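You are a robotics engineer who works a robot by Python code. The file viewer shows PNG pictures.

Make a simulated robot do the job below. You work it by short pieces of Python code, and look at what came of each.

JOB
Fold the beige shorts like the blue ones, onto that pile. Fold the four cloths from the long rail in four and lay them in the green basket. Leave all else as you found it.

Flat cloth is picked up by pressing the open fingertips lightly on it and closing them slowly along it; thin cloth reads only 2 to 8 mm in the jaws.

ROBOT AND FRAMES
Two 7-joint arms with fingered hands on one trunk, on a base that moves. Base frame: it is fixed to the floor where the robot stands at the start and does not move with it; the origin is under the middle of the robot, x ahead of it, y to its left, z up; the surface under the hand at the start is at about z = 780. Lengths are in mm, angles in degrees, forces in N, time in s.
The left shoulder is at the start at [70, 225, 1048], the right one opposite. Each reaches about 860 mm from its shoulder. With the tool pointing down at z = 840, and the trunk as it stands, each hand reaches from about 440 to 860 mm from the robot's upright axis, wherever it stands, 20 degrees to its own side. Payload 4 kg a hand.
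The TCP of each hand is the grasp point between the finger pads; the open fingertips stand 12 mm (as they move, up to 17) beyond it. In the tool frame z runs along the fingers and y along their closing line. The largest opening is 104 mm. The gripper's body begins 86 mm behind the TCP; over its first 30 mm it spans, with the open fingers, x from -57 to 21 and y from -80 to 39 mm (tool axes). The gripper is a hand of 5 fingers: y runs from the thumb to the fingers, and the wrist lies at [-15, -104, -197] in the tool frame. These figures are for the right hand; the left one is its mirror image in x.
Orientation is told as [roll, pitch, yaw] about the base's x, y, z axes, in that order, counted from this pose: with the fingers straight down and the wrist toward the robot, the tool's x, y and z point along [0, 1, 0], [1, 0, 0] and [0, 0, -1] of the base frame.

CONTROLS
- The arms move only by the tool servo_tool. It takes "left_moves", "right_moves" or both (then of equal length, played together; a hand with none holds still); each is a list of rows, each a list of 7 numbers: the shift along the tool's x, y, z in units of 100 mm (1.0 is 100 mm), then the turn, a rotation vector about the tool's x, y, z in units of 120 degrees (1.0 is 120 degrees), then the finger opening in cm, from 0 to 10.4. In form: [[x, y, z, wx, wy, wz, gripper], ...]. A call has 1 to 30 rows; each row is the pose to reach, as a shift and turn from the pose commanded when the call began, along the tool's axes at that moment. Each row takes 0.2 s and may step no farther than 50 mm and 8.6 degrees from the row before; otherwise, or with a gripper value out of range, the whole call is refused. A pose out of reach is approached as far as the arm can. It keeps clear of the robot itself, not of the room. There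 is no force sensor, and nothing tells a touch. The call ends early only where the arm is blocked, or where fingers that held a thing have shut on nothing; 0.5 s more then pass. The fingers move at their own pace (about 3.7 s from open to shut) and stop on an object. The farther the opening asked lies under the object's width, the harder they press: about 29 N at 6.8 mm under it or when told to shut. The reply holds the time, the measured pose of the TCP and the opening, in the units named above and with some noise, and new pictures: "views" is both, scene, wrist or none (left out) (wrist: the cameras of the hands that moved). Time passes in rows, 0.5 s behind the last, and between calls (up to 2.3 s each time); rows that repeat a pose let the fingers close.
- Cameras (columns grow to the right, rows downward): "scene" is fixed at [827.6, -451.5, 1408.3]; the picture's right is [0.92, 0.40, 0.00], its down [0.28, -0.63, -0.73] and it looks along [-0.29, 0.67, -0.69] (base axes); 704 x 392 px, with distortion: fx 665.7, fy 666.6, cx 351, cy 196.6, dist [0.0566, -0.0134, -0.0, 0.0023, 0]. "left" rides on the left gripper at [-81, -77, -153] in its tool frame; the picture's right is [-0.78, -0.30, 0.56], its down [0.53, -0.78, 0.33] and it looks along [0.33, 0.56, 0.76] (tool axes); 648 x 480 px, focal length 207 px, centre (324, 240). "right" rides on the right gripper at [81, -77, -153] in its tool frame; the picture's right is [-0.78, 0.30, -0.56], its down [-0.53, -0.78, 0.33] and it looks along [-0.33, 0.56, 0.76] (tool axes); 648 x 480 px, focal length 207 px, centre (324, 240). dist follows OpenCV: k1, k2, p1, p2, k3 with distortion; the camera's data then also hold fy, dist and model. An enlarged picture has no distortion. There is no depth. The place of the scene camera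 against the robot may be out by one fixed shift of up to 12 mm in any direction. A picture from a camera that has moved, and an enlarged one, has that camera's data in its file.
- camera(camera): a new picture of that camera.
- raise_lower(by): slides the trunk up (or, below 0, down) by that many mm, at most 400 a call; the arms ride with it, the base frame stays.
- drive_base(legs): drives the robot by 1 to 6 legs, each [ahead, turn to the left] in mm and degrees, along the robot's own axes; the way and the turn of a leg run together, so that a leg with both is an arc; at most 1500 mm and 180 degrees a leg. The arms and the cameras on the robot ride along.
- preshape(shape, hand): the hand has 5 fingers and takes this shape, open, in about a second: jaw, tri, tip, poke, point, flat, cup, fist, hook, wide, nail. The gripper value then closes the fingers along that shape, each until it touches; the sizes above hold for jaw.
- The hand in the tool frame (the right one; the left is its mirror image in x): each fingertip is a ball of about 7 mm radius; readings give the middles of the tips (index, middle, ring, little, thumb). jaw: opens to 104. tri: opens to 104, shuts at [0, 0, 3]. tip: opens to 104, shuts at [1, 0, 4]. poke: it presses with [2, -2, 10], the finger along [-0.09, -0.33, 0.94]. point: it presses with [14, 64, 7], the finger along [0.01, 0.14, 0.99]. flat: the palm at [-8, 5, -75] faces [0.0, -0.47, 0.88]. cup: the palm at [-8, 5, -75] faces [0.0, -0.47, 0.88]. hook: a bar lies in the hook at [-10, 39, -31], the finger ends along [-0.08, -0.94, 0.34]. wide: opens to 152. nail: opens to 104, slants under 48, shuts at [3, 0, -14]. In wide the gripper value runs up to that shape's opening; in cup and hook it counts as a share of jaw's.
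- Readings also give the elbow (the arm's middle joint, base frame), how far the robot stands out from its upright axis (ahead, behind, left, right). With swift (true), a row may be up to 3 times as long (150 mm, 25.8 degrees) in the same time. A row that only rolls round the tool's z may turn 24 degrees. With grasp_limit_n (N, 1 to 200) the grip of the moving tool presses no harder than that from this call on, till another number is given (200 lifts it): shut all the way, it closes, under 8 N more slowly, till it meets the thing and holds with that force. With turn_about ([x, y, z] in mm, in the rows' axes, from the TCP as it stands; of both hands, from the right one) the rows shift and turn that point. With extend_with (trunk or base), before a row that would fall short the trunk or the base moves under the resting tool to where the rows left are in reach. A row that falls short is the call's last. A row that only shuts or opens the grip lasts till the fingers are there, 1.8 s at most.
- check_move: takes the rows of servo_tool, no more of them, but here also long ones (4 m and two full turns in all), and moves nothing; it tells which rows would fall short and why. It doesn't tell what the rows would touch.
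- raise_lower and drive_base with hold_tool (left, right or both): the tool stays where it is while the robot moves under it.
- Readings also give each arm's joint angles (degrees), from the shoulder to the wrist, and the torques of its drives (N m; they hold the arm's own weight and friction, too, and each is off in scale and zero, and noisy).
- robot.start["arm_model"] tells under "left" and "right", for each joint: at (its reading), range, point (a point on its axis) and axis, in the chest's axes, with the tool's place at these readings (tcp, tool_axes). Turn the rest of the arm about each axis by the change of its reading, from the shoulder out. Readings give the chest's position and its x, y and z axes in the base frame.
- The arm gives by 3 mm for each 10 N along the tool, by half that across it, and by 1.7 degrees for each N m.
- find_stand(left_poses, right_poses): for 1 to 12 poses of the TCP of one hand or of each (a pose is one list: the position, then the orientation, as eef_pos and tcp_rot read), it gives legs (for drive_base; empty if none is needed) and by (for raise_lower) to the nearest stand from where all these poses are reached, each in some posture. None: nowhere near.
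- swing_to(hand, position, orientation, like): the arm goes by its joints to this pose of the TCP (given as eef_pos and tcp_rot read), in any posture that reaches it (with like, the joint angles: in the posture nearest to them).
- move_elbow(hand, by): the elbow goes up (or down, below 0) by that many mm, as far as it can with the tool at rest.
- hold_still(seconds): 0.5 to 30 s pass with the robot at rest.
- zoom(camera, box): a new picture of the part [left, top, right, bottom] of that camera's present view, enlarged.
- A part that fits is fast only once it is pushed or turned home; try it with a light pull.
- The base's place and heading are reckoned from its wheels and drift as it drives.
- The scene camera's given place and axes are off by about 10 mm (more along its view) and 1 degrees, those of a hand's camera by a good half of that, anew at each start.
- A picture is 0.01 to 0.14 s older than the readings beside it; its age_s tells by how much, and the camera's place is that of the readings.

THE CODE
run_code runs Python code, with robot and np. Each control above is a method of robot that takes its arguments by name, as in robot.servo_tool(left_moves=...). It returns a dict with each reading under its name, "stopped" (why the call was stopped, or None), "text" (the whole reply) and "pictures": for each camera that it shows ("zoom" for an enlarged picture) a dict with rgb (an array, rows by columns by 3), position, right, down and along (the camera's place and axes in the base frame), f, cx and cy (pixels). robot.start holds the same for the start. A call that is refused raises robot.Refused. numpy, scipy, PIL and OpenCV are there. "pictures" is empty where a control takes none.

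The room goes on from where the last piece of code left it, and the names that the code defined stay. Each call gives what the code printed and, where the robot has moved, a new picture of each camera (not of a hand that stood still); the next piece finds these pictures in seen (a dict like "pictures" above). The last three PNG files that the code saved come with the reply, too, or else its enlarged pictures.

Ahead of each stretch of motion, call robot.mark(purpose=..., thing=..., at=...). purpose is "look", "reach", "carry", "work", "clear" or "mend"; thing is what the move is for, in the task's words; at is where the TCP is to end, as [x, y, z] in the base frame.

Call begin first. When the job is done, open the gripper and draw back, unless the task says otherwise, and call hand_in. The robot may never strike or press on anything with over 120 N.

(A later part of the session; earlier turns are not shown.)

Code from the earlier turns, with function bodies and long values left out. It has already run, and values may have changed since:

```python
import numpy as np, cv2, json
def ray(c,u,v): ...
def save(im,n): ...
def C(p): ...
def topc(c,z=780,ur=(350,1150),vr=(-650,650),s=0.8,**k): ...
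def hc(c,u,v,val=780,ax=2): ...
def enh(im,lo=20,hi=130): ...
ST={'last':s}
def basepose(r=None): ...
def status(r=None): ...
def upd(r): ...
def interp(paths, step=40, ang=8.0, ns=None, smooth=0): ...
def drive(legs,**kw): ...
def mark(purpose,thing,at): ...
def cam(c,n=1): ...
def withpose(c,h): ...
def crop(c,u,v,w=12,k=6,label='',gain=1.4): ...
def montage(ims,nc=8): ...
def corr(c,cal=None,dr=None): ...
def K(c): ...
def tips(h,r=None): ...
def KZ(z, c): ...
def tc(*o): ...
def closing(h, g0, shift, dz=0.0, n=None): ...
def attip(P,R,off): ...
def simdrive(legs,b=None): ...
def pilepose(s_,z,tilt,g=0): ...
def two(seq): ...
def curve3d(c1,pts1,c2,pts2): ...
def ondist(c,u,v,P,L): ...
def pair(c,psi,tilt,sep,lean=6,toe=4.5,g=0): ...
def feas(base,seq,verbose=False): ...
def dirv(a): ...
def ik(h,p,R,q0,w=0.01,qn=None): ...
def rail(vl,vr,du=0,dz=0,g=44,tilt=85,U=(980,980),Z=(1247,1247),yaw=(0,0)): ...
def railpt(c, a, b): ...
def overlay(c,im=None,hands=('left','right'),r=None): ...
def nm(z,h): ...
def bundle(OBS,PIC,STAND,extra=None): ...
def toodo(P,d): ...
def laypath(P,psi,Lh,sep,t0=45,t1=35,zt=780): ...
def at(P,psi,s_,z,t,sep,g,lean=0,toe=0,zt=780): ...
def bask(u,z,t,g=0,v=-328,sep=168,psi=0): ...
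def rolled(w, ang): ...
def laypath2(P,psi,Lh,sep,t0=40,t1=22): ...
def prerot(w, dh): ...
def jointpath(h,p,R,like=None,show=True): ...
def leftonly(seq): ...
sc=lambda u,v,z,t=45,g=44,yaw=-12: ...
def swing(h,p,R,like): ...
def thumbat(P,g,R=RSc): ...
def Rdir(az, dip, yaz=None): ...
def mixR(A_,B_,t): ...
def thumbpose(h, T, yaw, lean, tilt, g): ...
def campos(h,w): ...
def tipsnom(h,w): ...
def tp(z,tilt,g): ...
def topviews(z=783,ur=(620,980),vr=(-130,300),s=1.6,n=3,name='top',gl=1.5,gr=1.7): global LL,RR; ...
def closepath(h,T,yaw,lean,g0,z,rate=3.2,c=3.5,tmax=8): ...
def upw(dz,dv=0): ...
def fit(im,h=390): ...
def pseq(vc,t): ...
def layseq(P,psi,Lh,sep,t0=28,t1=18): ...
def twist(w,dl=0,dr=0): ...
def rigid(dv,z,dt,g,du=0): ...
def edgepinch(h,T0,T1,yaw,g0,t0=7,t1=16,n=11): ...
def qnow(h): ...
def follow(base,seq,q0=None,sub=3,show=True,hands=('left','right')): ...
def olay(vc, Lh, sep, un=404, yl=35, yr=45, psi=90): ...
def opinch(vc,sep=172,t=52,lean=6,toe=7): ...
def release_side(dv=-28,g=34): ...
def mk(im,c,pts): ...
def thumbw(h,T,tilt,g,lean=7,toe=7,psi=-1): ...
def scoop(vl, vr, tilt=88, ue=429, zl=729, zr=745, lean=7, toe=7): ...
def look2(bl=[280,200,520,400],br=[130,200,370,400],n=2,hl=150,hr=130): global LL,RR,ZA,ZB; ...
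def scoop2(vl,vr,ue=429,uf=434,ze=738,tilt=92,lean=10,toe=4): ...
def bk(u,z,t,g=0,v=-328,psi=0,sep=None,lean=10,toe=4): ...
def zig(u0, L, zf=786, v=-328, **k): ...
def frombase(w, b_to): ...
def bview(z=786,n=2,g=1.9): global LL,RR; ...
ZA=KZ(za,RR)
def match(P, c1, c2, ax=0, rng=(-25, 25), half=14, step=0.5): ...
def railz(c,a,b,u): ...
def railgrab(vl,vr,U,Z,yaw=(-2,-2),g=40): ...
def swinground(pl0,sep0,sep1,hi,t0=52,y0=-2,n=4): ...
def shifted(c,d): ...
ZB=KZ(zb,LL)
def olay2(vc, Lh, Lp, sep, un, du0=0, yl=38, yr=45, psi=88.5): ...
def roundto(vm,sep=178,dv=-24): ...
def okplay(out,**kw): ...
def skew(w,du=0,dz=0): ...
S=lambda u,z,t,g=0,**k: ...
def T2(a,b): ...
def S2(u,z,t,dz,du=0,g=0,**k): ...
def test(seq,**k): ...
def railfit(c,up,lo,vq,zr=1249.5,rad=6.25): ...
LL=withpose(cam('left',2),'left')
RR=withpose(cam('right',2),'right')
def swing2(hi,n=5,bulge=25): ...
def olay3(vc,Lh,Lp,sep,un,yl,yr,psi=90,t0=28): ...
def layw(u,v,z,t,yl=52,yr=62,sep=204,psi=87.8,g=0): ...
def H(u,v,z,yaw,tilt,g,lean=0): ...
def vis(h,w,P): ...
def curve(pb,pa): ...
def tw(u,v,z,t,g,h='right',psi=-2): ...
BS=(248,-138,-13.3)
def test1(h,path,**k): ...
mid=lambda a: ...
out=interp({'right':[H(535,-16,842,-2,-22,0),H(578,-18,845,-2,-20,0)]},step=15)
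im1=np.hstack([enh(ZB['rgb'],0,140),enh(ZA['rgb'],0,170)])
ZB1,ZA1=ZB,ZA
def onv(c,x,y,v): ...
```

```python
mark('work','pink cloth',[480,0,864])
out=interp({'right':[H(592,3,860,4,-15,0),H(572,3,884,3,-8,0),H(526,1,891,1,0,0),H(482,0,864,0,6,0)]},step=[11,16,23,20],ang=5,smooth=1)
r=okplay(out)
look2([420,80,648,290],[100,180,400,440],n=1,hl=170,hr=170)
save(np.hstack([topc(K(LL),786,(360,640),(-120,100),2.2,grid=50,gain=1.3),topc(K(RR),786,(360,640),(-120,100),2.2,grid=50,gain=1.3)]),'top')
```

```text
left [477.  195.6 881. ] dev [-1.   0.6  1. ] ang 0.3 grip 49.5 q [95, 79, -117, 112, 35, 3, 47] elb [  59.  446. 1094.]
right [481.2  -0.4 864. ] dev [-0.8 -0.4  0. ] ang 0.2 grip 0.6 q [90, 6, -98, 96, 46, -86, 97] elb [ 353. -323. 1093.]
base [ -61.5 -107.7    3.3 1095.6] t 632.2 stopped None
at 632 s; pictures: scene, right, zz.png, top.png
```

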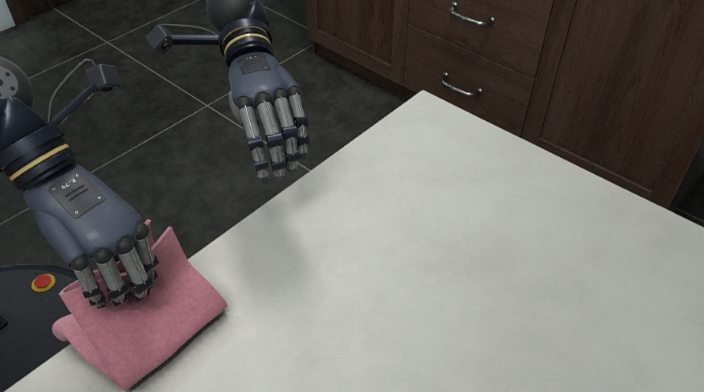

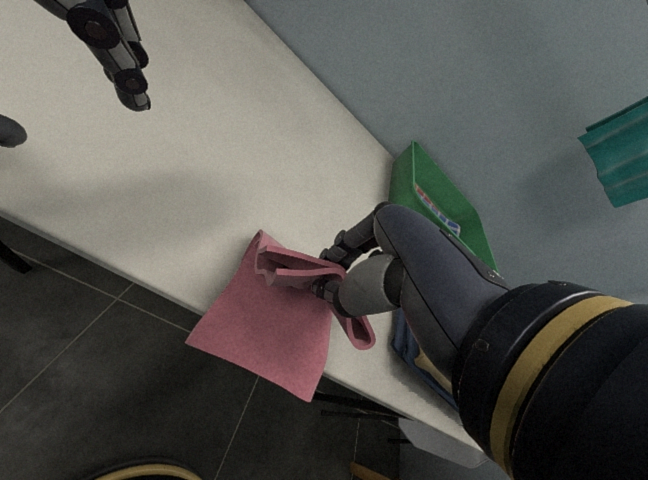

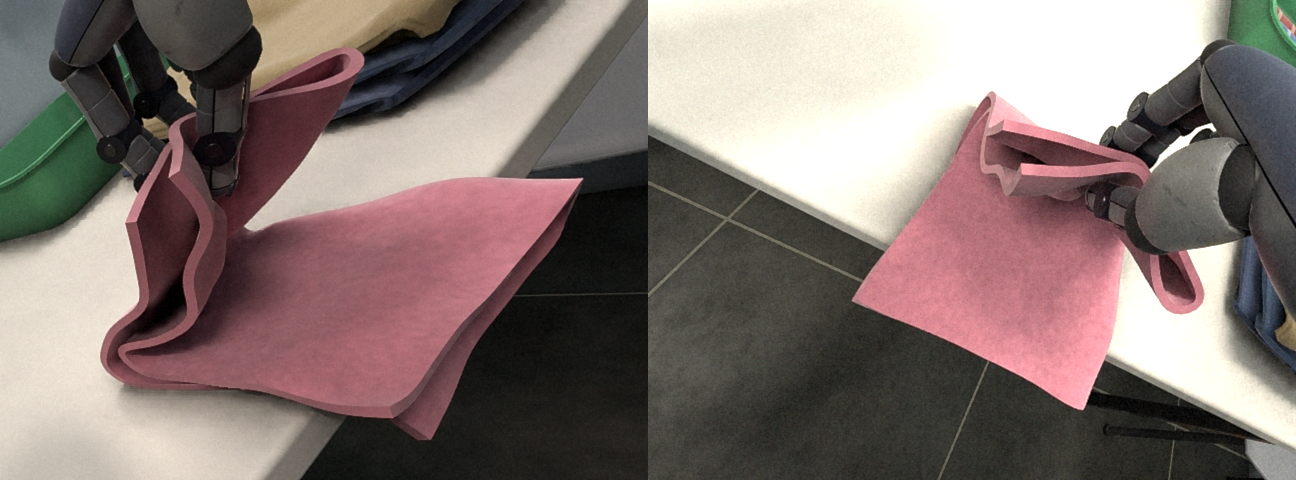

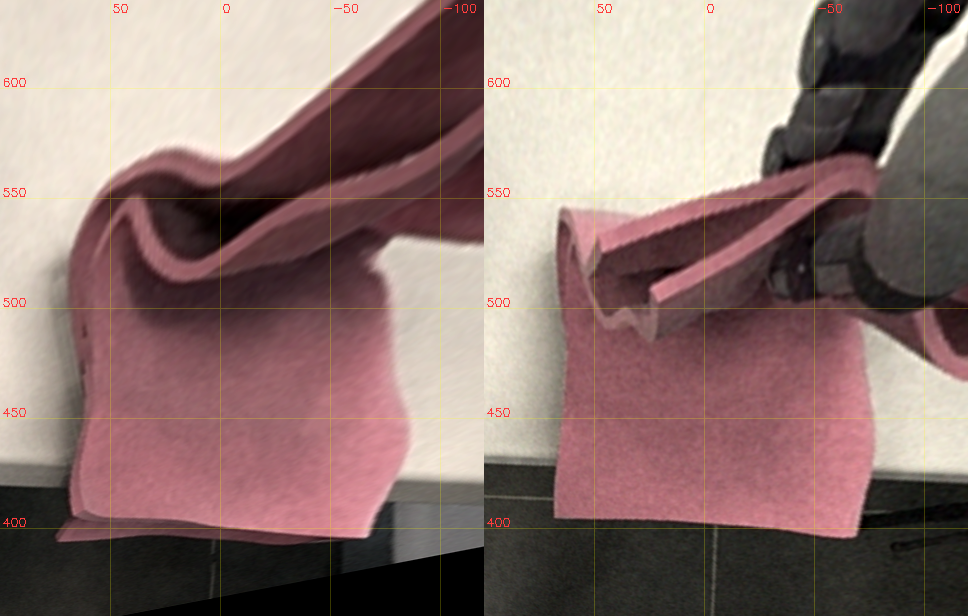

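```python
print('outer',T2((133,220),(1002,125)),'inner',T2((175,175),(1023,168)),'fold',T2((358,55),(1190,308)))
print('free hem',T2((390,412),(853,299)),'free fold',T2((582,180),(1083,408)))
out=interp({'right':[H(460,3,836,0,12,0),H(448,4,812,-1,16,0)]},step=[16,12],ang=5,smooth=1)
r=okplay(out)
look2([440,110,648,300],[130,180,400,420],n=1,hl=170,hr=170)
```

```text
outer ([465.0, 62.0, 884.0], [0.3, 0.3]) inner ([450.0, 49.0, 891.0], [0.2, 0.2]) fold ([442.0, -61.0, 869.0], [0.4, 0.4])
free hem ([405.0, 68.0, 790.0], [0.1, 0.1]) free fold ([397.0, -72.0, 782.0], [0.2, 0.2])
left [477.1 195.5 881.1] dev [-0.9  0.5  1.1] ang 0.3 grip 49.5 q [96, 79, -118, 112, 34, 3, 47] elb [  59.  446. 1094.]
right [446.9   4.3 812.7] dev [-1.1  0.3  0.7] ang 0.4 grip 0.7 q [85, 2, -107, 102, 31, -93, 112] elb [ 350. -301. 1060.]
base [ -61.5 -107.7    3.3 1094.9] t 634.2 stopped None
at 634 s; pictures: scene, right, zz.png
```

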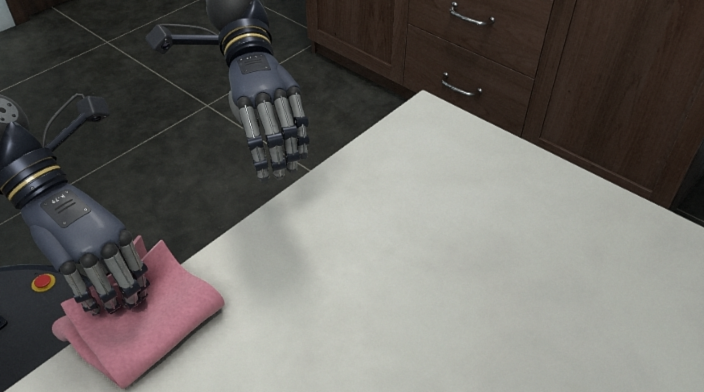

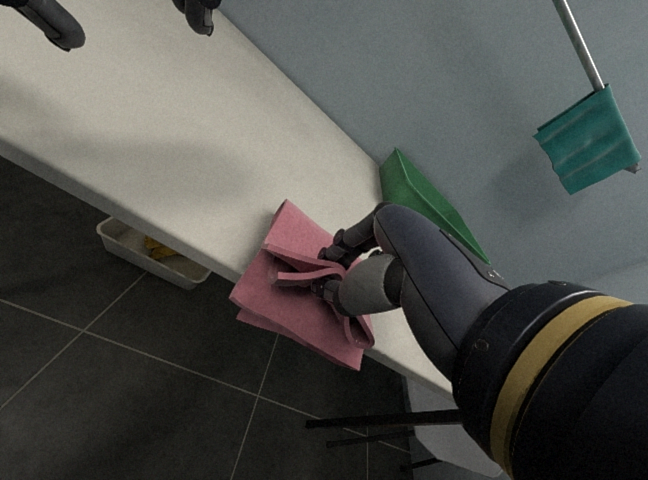

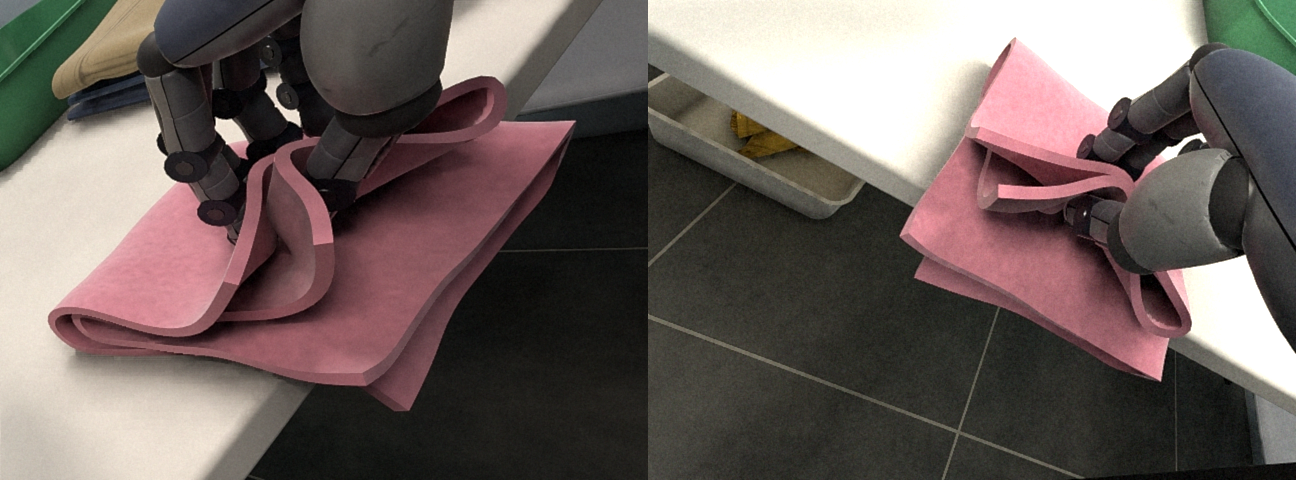

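```python
print('fold apex hem',T2((50,320),(1015,38)),'outer corner',T2((232,283),(972,128)),'inner corner',T2((322,243),(1000,190)),'held fold',T2((500,95),(1180,335)))
print('free top hem',T2((365,378),(901,236)),'free low hem',T2((405,410),(916,278)),'free fold',T2((575,122),(1162,380)))
Sk=shifted(withpose(cam('scene',2),None),[23,-4,0]); save(topc(Sk,795,(360,600),(-120,120),2.6,grid=50,gain=1.1),'top')
```

```text
fold apex hem ([528.0, 66.0, 805.0], [0.9, 0.9]) outer corner ([427.0, 70.0, 834.0], [0.2, 0.2]) inner corner ([409.0, 53.0, 834.0], [0.1, 0.1]) held fold ([409.0, -61.0, 806.0], [0.4, 0.4])
free top hem ([404.0, 68.0, 791.0], [0.4, 0.4]) free low hem ([409.0, 48.0, 752.0], [0.5, 0.5]) free fold ([399.0, -76.0, 779.0], [0.4, 0.4])
at 634 s; pictures: top.png
```

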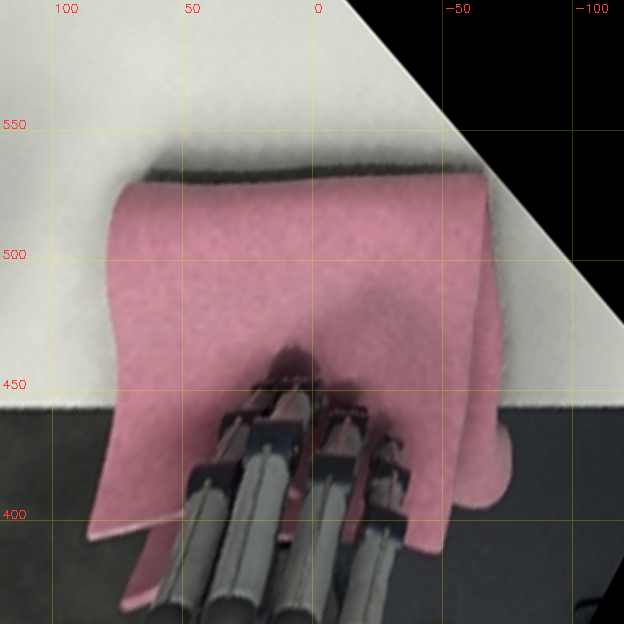

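```python
mark('clear','pink cloth',[398,0,835])
path=[H(441,0,812,-2,16,0),H(425,0,816,-2,17,40),H(410,0,824,-2,22,50),H(392,-1,830,-2,42,60),H(371,-2,798,-2,72,66)]
out=interp({'right':path},step=[8,8,10,14,16],ang=7.5,ns=[1,7,2,1,1])
r=okplay({'right':out['right'][:11]})
mark('reach','pink cloth',[371,-2,798])
r=okplay({'right':out['right'][11:]})
look2([470,130,648,290],[190,210,400,380],n=2,hl=170,hr=150)
Sk=shifted(withpose(cam('scene',2),None),[23,-4,0]); save(topc(Sk,797,(360,600),(-120,120),2.6,grid=50,gain=1.1),'top')
```

```text
left [477.1 195.7 880.9] dev [-0.9  0.7  0.9] ang 0.3 grip 49.5 q [96, 79, -117, 112, 35, 3, 47] elb [  59.  446. 1094.]
right [408.9   0.1 824.6] dev [-1.1  0.1  0.6] ang 0.1 grip 49.2 q [85, -1, -109, 109, 27, -104, 119] elb [ 348. -285. 1060.]
base [ -61.5 -107.7    3.3 1095.3] t 637.0 stopped None
right hand would fall short: row 4, 5, 6, 7 (row 4: the arm would meet the robot's body; short by 6.0 mm and 5.0 degrees; another posture of the arm reaches the last pose; with extend_with the robot looks for a place from which the rows are in reach)
right fingertips at the last pose, as now bent (base frame): [[367.0, -112.0, 827.0], [362.0, -128.0, 827.0], [353.0, -143.0, 830.0], [338.0, -153.0, 835.0], [346.0, -110.0, 766.0]]
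at 637 s; pictures: scene, right, zz.png, top.png
```

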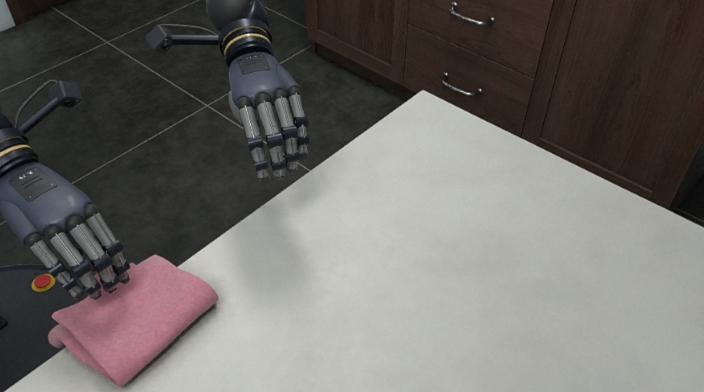

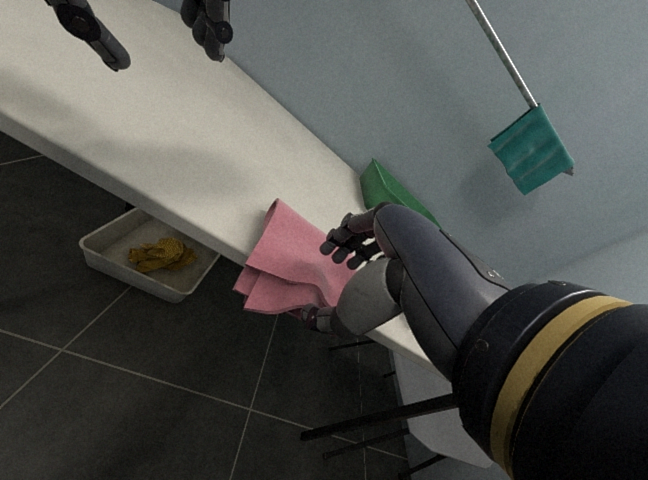

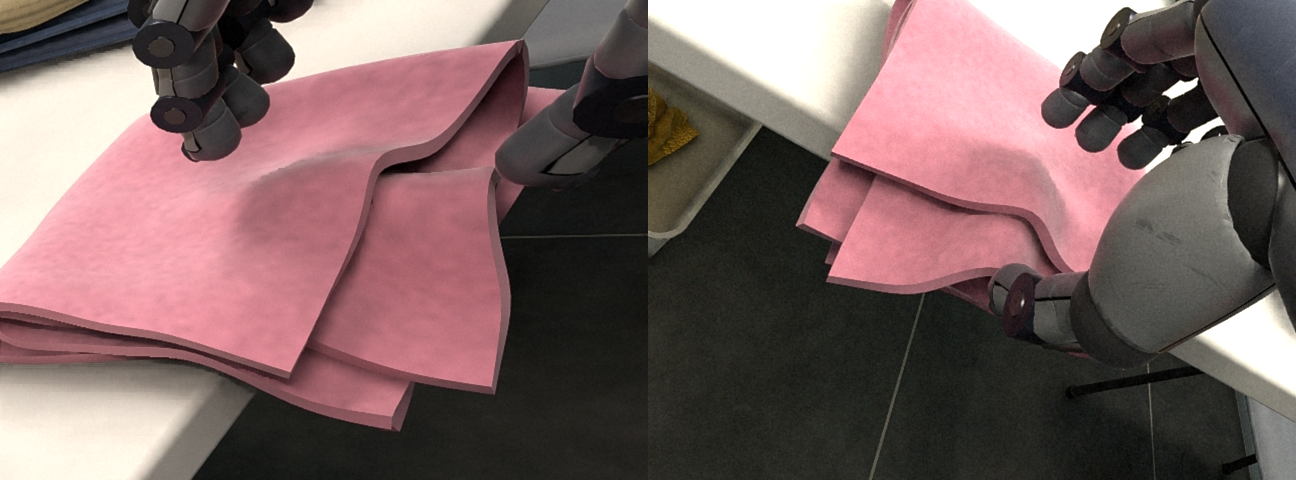

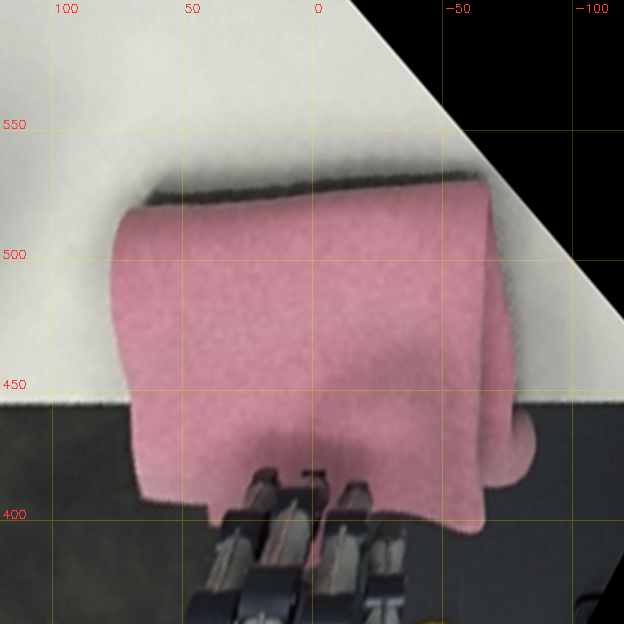

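```python
print('top hem',T2((289,377),(832,152)),'inner hem',T2((493,391),(828,278)),'third',T2((392,422),(797,225)))
for nm_,path in [('yaw20',[H(392,-8,836,12,30,58),H(385,-22,834,22,50,64),H(372,-14,815,16,68,68),H(362,-2,795,-2,78,70)]),
          ('right',[H(392,-15,838,5,28,58),H(395,-55,840,12,48,64),H(378,-35,818,8,66,68),H(362,-2,795,-2,78,70)]),
          ('yaw30',[H(392,-8,836,16,28,58),H(385,-25,834,32,48,64),H(370,-20,812,24,72,68),H(362,-2,795,-2,78,70)])]:
    print(nm_); out=test1('right',path,step=18,ang=7.5)
```

```text
top hem ([411.0, 63.0, 790.0], [0.4, 0.4]) inner hem ([383.0, 45.0, 771.0], [0.1, 0.1]) third ([395.0, 60.0, 772.0], [0.4, 0.4])
yaw20
12 every row is in reach
right fingertips at the last pose, as now bent (base frame): [[356.0, -108.0, 826.0], [350.0, -124.0, 826.0], [341.0, -139.0, 827.0], [325.0, -149.0, 832.0], [340.0, -109.0, 762.0]]
right
11 every row is in reach
right fingertips at the last pose, as now bent (base frame): [[356.0, -108.0, 826.0], [350.0, -124.0, 826.0], [341.0, -139.0, 827.0], [325.0, -149.0, 832.0], [340.0, -109.0, 762.0]]
yaw30
15 every row is in reach
right fingertips at the last pose, as now bent (base frame): [[356.0, -108.0, 826.0], [350.0, -124.0, 826.0], [341.0, -139.0, 827.0], [325.0, -149.0, 832.0], [340.0, -109.0, 762.0]]
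at 637 s; pictures: scene
```

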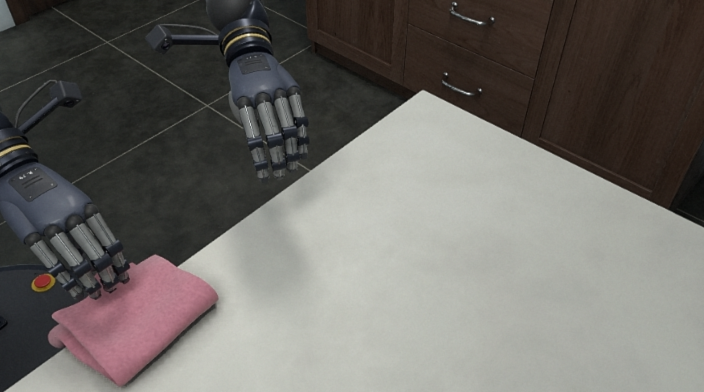

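```python
path=[H(392,-8,836,10,30,58),H(387,-26,835,17,50,64),H(372,-16,815,12,68,68),H(362,-2,795,-2,78,70)]
out=interp({'right':path},step=18,ang=7.5,smooth=1)
r=okplay(out)
if r is not None: look2([490,130,648,290],[210,220,380,370],n=2,hl=170,hr=130)
```

```text
left [477.  195.8 881. ] dev [-1.   0.8  1. ] ang 0.3 grip 49.5 q [95, 79, -117, 112, 35, 3, 47] elb [  59.  446. 1094.]
right [361.   -2.3 795.7] dev [-1.  -0.3  0.7] ang 0.3 grip 67.8 q [40, -1, -112, 86, -71, -115, 97] elb [ 227. -292.  839.]
base [ -61.5 -107.7    3.3 1095.9] t 639.9 stopped None
at 640 s; pictures: scene, right, zz.png
```

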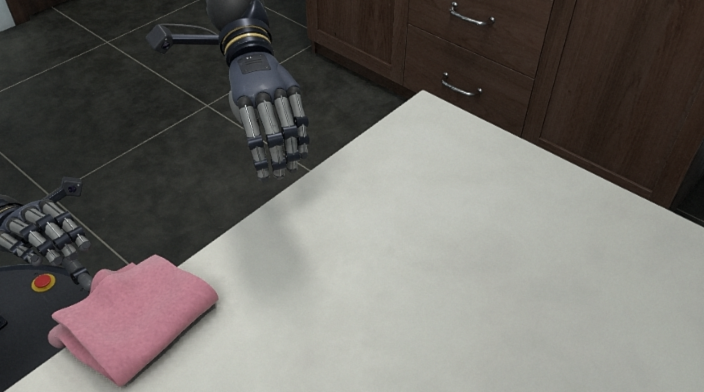

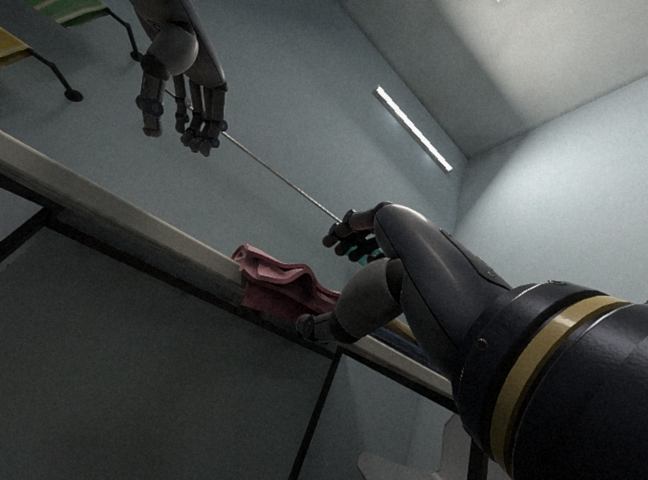

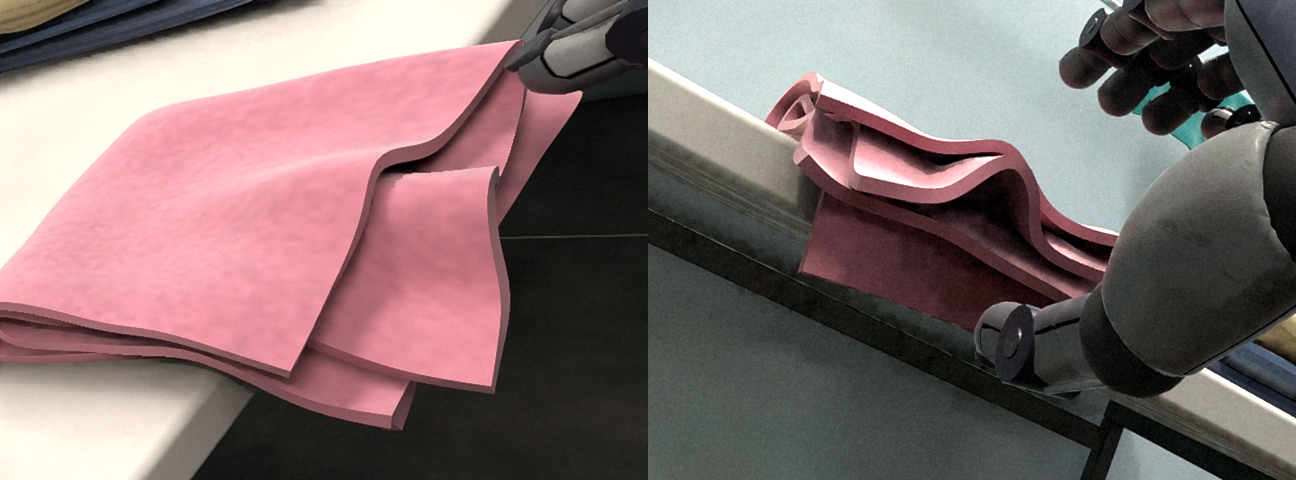

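```python
def onu(c,x,y,u):
    o=C(np.array(c['position'],float)); d=np.array(ray(c,x,y) if not isinstance(ray(c,x,y),tuple) else ray(c,x,y)[1]); p=C(np.array(c['position'])+d*100); return (o+(p-o)*(u-o[0])/(p[0]-o[0])).round().tolist()
for u in (405,415,425): print(u,[onu(ZA,x-648,y,u) for x,y in [(800,272),(890,297),(972,325)]])
print('third',[onu(ZA,x-648,y,398) for x,y in [(797,160),(945,243),(1000,272),(1060,300)]])
print('inner',[onu(ZA,x-648,y,383) for x,y in [(853,188),(940,202),(1010,168),(1035,245)]])
print('top',[onu(ZA,x-648,y,405) for x,y in [(820,100),(940,148),(1000,145),(1050,215)]])
print(T2((289,374),(819,103)),T2((493,389),(853,186)),T2((396,426),(797,160)))
print(T2((412,388),(800,272)),T2((406,420),(800,272)))
```

```text
405 [[405.0, 41.0, 744.0], [405.0, 13.0, 749.0], [405.0, -17.0, 753.0]]
415 [[415.0, 39.0, 744.0], [415.0, 10.0, 749.0], [415.0, -21.0, 753.0]]
425 [[425.0, 37.0, 744.0], [425.0, 6.0, 749.0], [425.0, -26.0, 753.0]]
third [[398.0, 60.0, 770.0], [398.0, 8.0, 770.0], [398.0, -14.0, 771.0], [398.0, -39.0, 772.0]]
inner [[383.0, 45.0, 769.0], [383.0, 21.0, 778.0], [383.0, 6.0, 798.0], [383.0, -14.0, 781.0]]
top [[405.0, 63.0, 790.0], [405.0, 22.0, 796.0], [405.0, 4.0, 808.0], [405.0, -26.0, 797.0]]
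([411.0, 63.0, 790.0], [0.1, 0.1]) ([383.0, 45.0, 770.0], [0.8, 0.8]) ([395.0, 60.0, 770.0], [0.3, 0.3])
([405.0, 36.0, 748.0], [6.5, 6.5]) ([404.0, 40.0, 745.0], [1.7, 1.7])
at 640 s; pictures: none, as the robot has not moved
```

```python
path=[tw(388,-6,737,81,72),tw(428,-6,736,84,72),tw(428,-6,747,84,63),tw(421,-6,757,84,50),tw(420.5,-6,768,84,28),tw(420,-6,775,84,8),tw(420,-6,775,84,0),tw(420,-6,775,84,0)]
out=interp({'right':path},step=[16,15,8,8,8,8,8,8],ang=5,ns=[2,2,2,3,4,4,2,1])
r=okplay(out,grasp_limit_n=16)
if r is not None:
    print(tips('right').round(1).tolist())
    look2([490,120,648,290],[210,200,380,350],n=2,hl=170,hr=130)
```

```text
left [476.8 195.6 881.1] dev [-1.2  0.6  1.1] ang 0.3 grip 49.5 q [96, 79, -117, 112, 34, 3, 47] elb [  59.  446. 1094.]
right [417.4  -6.1 786.1] dev [-1.1 -0.1  1.4] ang 0.2 grip 14.4 q [31, 1, -95, 73, -87, -99, 105] elb [ 191. -304.  812.]
base [ -61.5 -107.7    3.3 1095.2] t 645.1 stopped None
[[422.5, -0.1, 801.4], [423.3, -17.0, 800.8], [418.7, -34.0, 798.1], [405.0, -48.8, 798.1], [417.3, -4.4, 777.9]]
at 645 s; pictures: scene, right, zz.png
```

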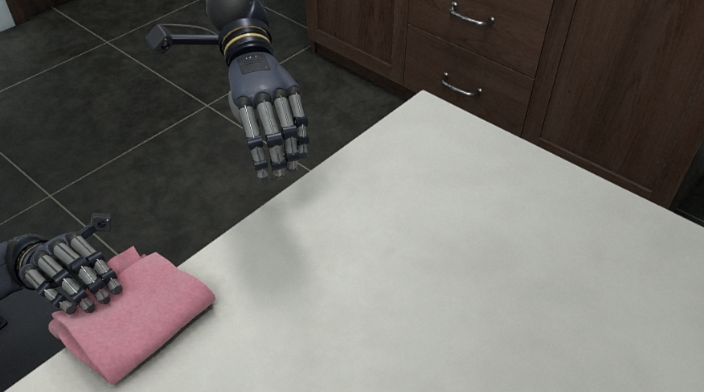

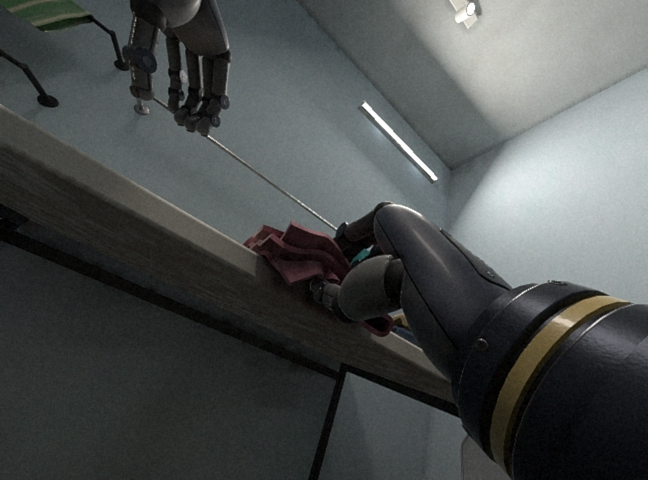

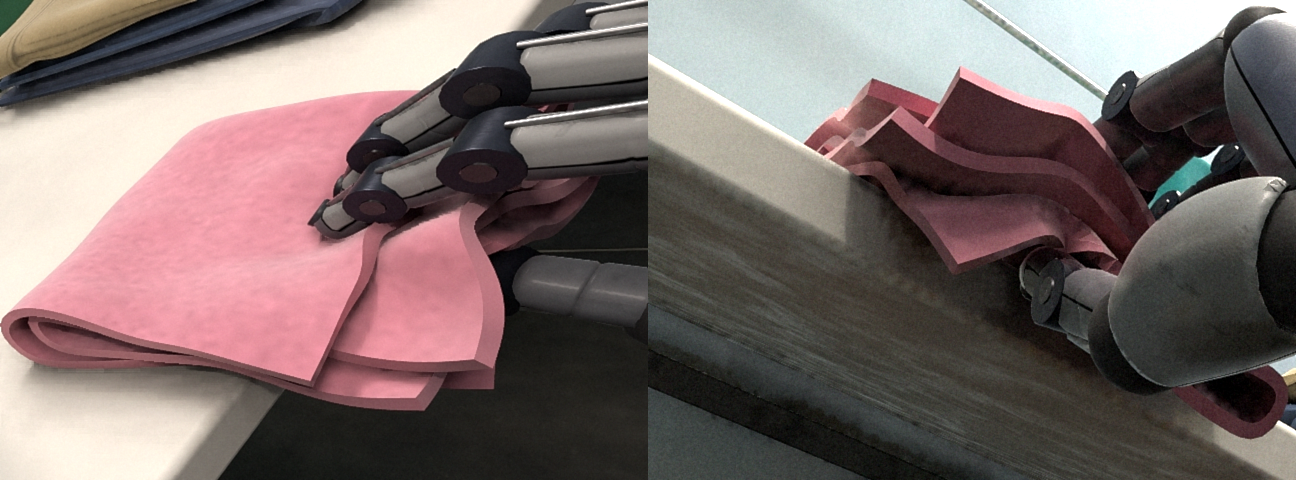

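```python
print('bottom',T2((493,387),(950,268)),'third',T2((420,405),(893,112)),'inner',T2((478,368),(960,72)),'top',T2((315,383),(872,82)))
look2([570,160,648,240],[280,245,360,315],n=4,hl=140,hr=70)
print(cam('right',1).keys())
r=robot.camera(camera='right'); print(r['text'][:400])
```

```text
bottom ([390.0, 32.0, 759.0], [0.9, 0.9]) third ([391.0, 60.0, 782.0], [0.0, 0.0]) inner ([380.0, 55.0, 793.0], [0.7, 0.7]) top ([408.0, 66.0, 793.0], [0.1, 0.1])
dict_keys(['position', 'right', 'down', 'along', 'f', 'cx', 'cy', 'age_s', 'rgb'])
taken
at 645 s; pictures: zz.png
```

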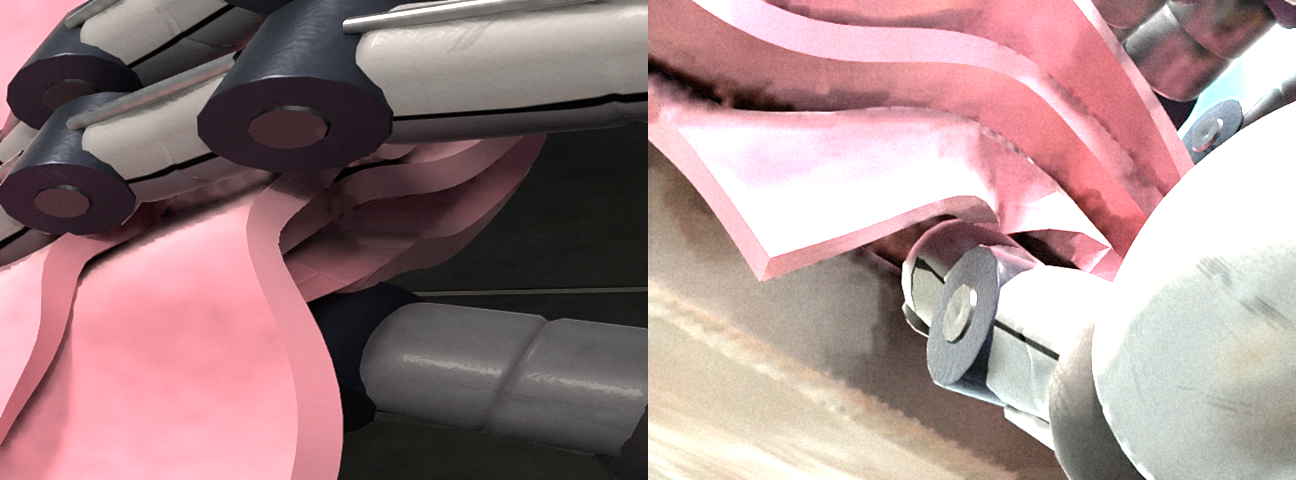

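```python
mark('carry','pink cloth',[450,-10,860])
out=interp({'right':[H(424,-6,810,-2,76,0),H(445,-8,850,-1,58,0)]},step=[9,14],ang=6,smooth=1)
r=okplay(out)
if r is not None:
    print(tips('right').round(1).tolist())
    look2([460,70,648,270],[210,200,400,400],n=3,hl=170,hr=100)
```

```text
left [477.  195.8 880.8] dev [-1.   0.8  0.8] ang 0.3 grip 49.5 q [95, 79, -117, 112, 35, 3, 47] elb [  59.  446. 1094.]
right [443.7  -8.2 850.2] dev [-1.3 -0.2  0.2] ang 0.3 grip 9.6 q [34, 5, -81, 102, -60, -90, 79] elb [ 211. -328.  824.]
base [ -61.5 -107.7    3.3 1095.6] t 647.1 stopped None
[[454.6, -2.1, 859.4], [454.3, -19.6, 859.3], [447.9, -35.2, 856.4], [437.7, -50.4, 864.1], [440.6, -6.4, 841.4]]
at 648 s; pictures: scene, right, zz.png
```

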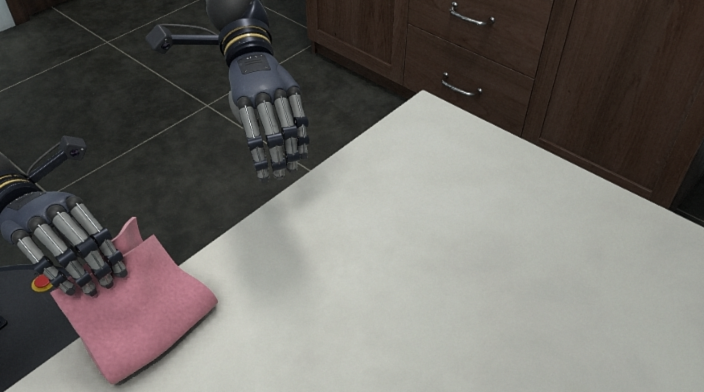

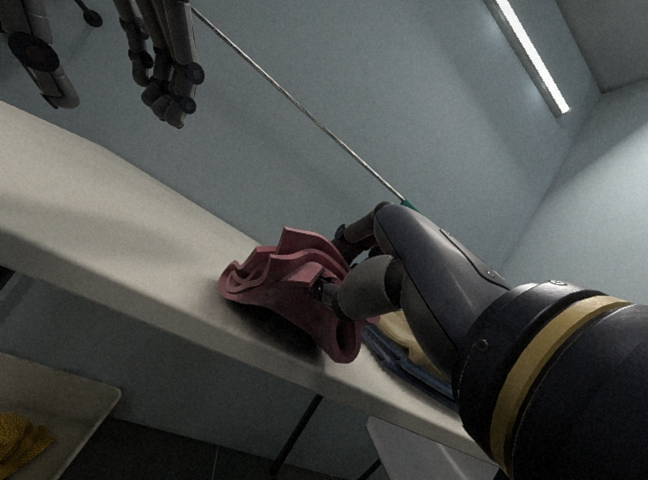

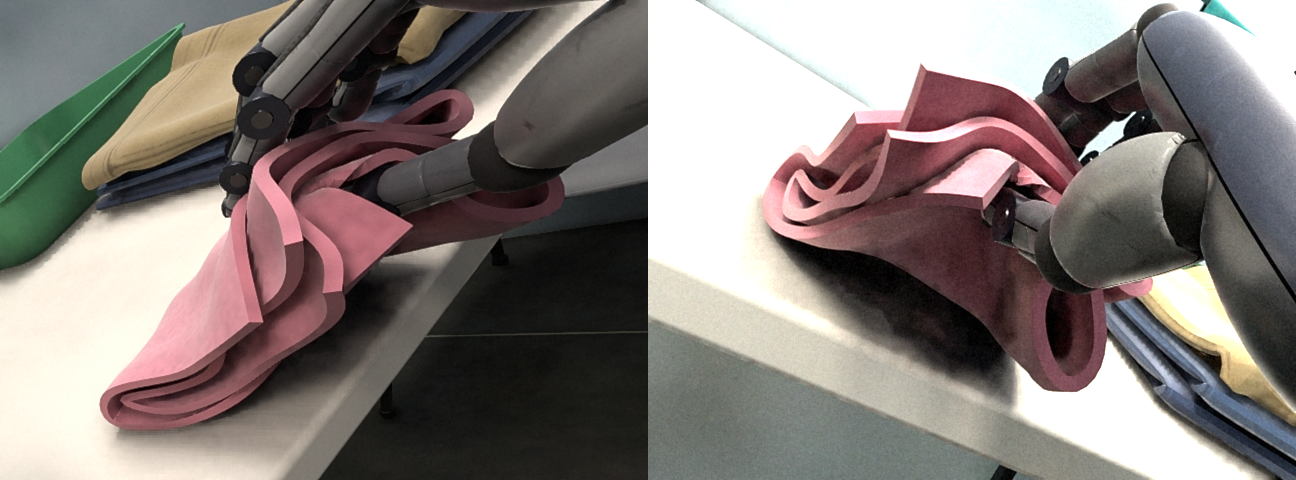

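```python
wl,wr=frombase((H(895,-45,1005,-38,28,50),H(925,-272,1002,0,38,0)),BS)
print(wr[0].round())
mark('carry','pink cloth into the green basket',[925,-272,1002])
out=interp({'right':[H(478,-12,912,2,46,0),H(555,-27,982,9,39,0),wr]},step=[24,34,26],ang=6,smooth=1)
r=okplay(out)
if r is not None:
    simdrive([[312,-16.4]])
    look2([380,0,648,230],[190,200,400,420],n=1,hl=170,hr=120)
```

```text
[ 626.  -43. 1002.]
left [477.  195.8 881. ] dev [-1.   0.8  1. ] ang 0.3 grip 49.5 q [96, 79, -117, 112, 35, 3, 47] elb [  59.  446. 1094.]
right [ 624.3  -43.  1002.7] dev [-1.2 -0.2  0.7] ang 0.2 grip 7.4 q [58, 9, -48, 95, 2, -67, 43] elb [ 309. -351.  933.]
base [ -61.5 -107.7    3.3 1095.5] t 650.2 stopped None
248 -134 -13.1
at 651 s; pictures: scene, right, zz.png
```

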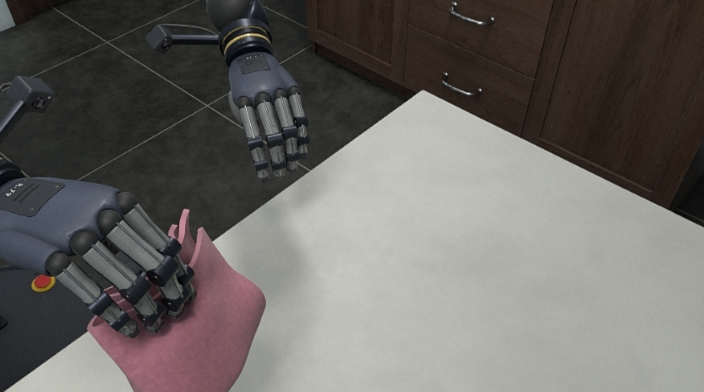

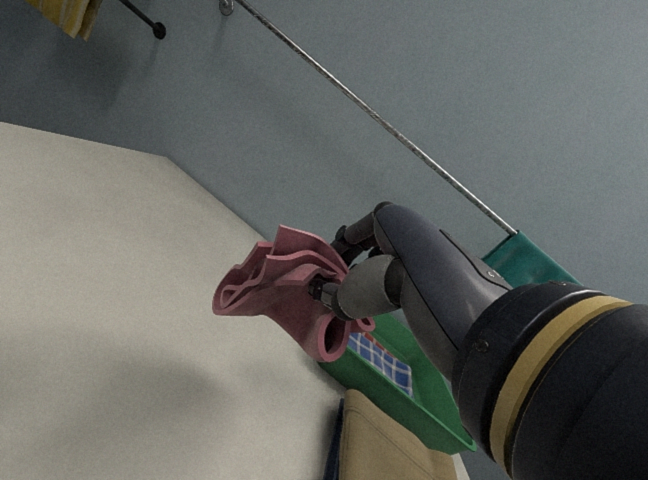

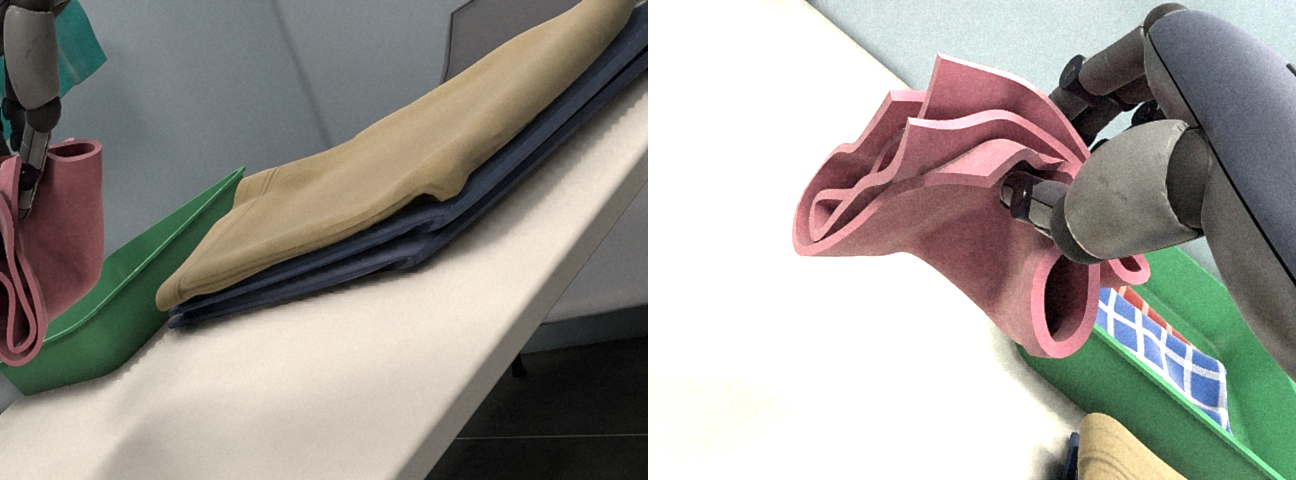

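```python
r=upd(robot.move_elbow(hand='right',by=140)); status()
if ST['last']['right_elbow'][2]>1030 if 'right_elbow' in ST['last'] else True:
    r=drive([[312,-16.4]])
    bview(z=805,g=1.7)
```

```text
left [476.9 195.8 880.7] dev [-1.1  0.8  0.7] ang 0.3 grip 49.5 q [95, 79, -116, 112, 35, 3, 47] elb [  59.  446. 1094.]
right [ 624.4  -42.7 1002.5] dev [-1.2 -0.   0.5] ang 0.3 grip 7.4 q [87, 21, -86, 95, 15, -62, 79] elb [ 341. -412. 1080.]
base [ -61.5 -107.7    3.3 1096.2] t 652.6 stopped None
left [852.2  -6.3 880.4] dev [0. 0. 0.] ang 0.0 grip 49.5 q [93, 79, -114, 112, 35, 3, 46] elb [ 527.  358. 1092.]
right [ 922.6 -277.2 1001.6] dev [0. 0. 0.] ang 0.0 grip 7.3 q [87, 21, -86, 95, 16, -62, 78] elb [ 542. -545. 1079.]
base [ 247.2 -134.6  -13.9 1096.2] t 655.2 stopped None
at 656 s; pictures: scene, right, left, top.png
```

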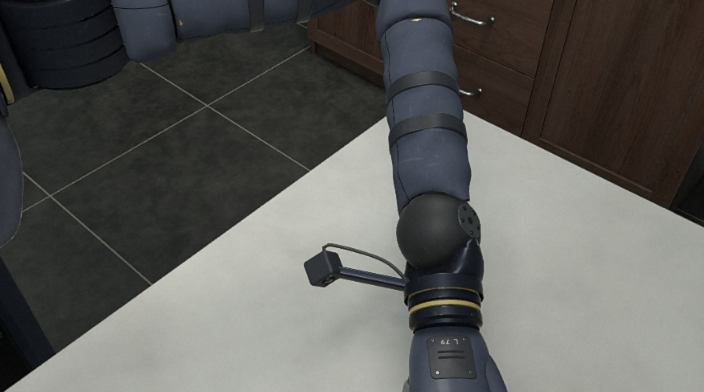

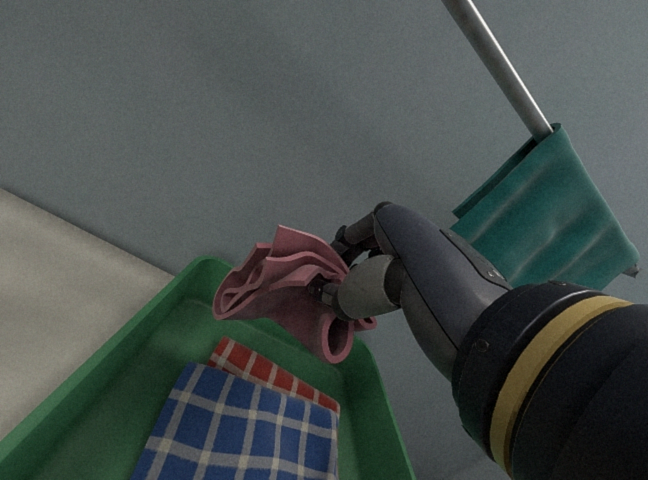

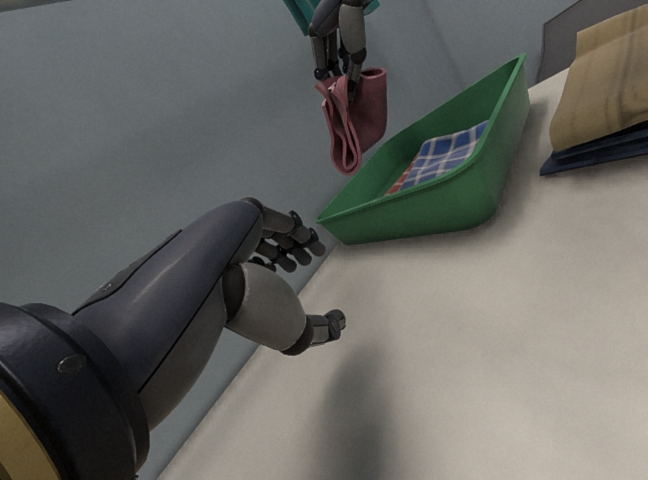

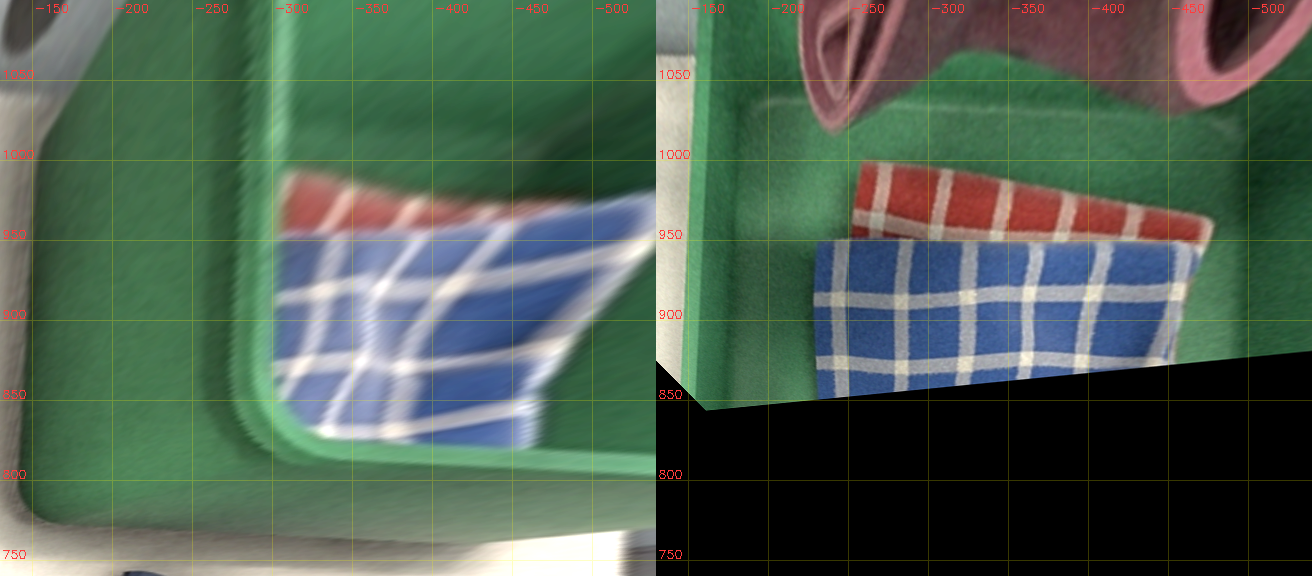

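```python
Lk,Rk=K(LL),K(RR)
print('bottom hem',tc((Lk,347,173),(Rk,220,318)))
for P in [(912,-325,812),(872,-325,812),(915,-365,812),(870,-405,812),(915,-410,812),(975,-345,800)]:
    print(P,match(P,Lk,Rk,ax=2,rng=(-25,25),half=16))
look2([290,40,520,230],[190,200,400,420],n=1,hl=170,hr=120)
```

```text
bottom hem ([945.0, -221.0, 902.0], [11.0, 11.0])
(912, -325, 812) (np.float64(808.5), np.float64(0.85))
(872, -325, 812) (np.float64(804.5), np.float64(0.6))
(915, -365, 812) (np.float64(809.0), np.float64(0.64))
(870, -405, 812) (np.float64(805.5), np.float64(0.68))
(915, -410, 812) (np.float64(817.0), np.float64(0.8))
(975, -345, 800) (np.float64(802.5), np.float64(0.68))
at 656 s; pictures: zz.png
```

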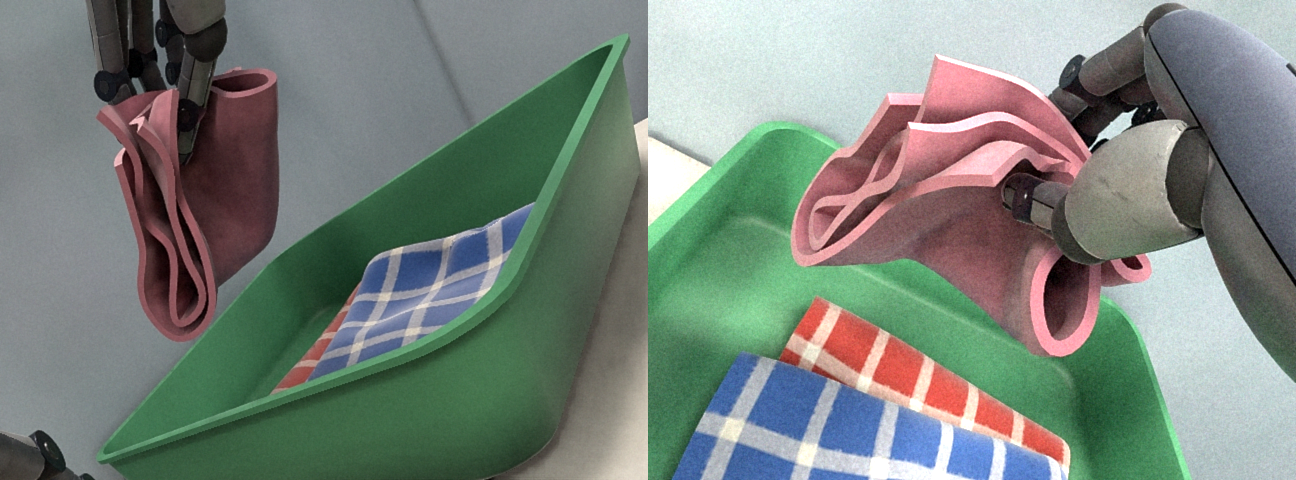

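```python
path=[H(940,-276,955,0,46,0),H(940,-275,920,0,50,0),H(922,-275,895,0,46,0),H(900,-275,868,0,35,0),H(882,-275,844,0,22,0),H(874,-275,832,0,13,0)]
follow(basepose(),[(None,w) for w in path],hands=('right',))
out=interp({'right':path},step=[24,18,16,18,15,8],ang=6,smooth=1)
mark('carry','pink cloth into the green basket',[874,-275,832])
r=okplay({'right':out['right']})
if r is not None:
    look2([340,60,540,230],[150,170,400,400],n=2,hl=170,hr=120)
    save(topc(K(RR),815,(740,1100),(-540,-130),1.6,grid=50,gain=1.8),'top')
```

```text
r [940, -276, 955] e0 m44/j2 [78, 21, -88, 91, -4, -56, 88] elb [538, -538, 1033]
r [940, -275, 920] e0 m43/j2 [73, 20, -89, 89, -16, -56, 95] elb [532, -534, 1002]
r [922, -275, 895] e0 m44/j2 [72, 21, -90, 92, -13, -57, 93] elb [527, -539, 997]
r [900, -275, 868] e0 m45/j2 [74, 22, -92, 94, 2, -59, 86] elb [528, -545, 1009]
r [882, -275, 844] e0 m44/j2 [77, 21, -92, 93, 20, -60, 78] elb [534, -542, 1025]
r [874, -275, 832] e0 m43/j2 [79, 20, -92, 89, 33, -61, 71] elb [540, -535, 1035]
left [851.7  -6.  880.8] dev [-0.5  0.4  0.4] ang 0.0 grip 49.5 q [93, 79, -114, 112, 35, 3, 46] elb [ 527.  358. 1092.]
right [ 874.  -274.2  832.7] dev [-0.   0.8  0.7] ang 0.2 grip 7.2 q [79, 20, -92, 90, 33, -61, 71] elb [ 541. -536. 1035.]
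base [ 247.2 -134.6  -13.9 1096.1] t 659.6 stopped None
at 660 s; pictures: scene, right, zz.png, top.png
```

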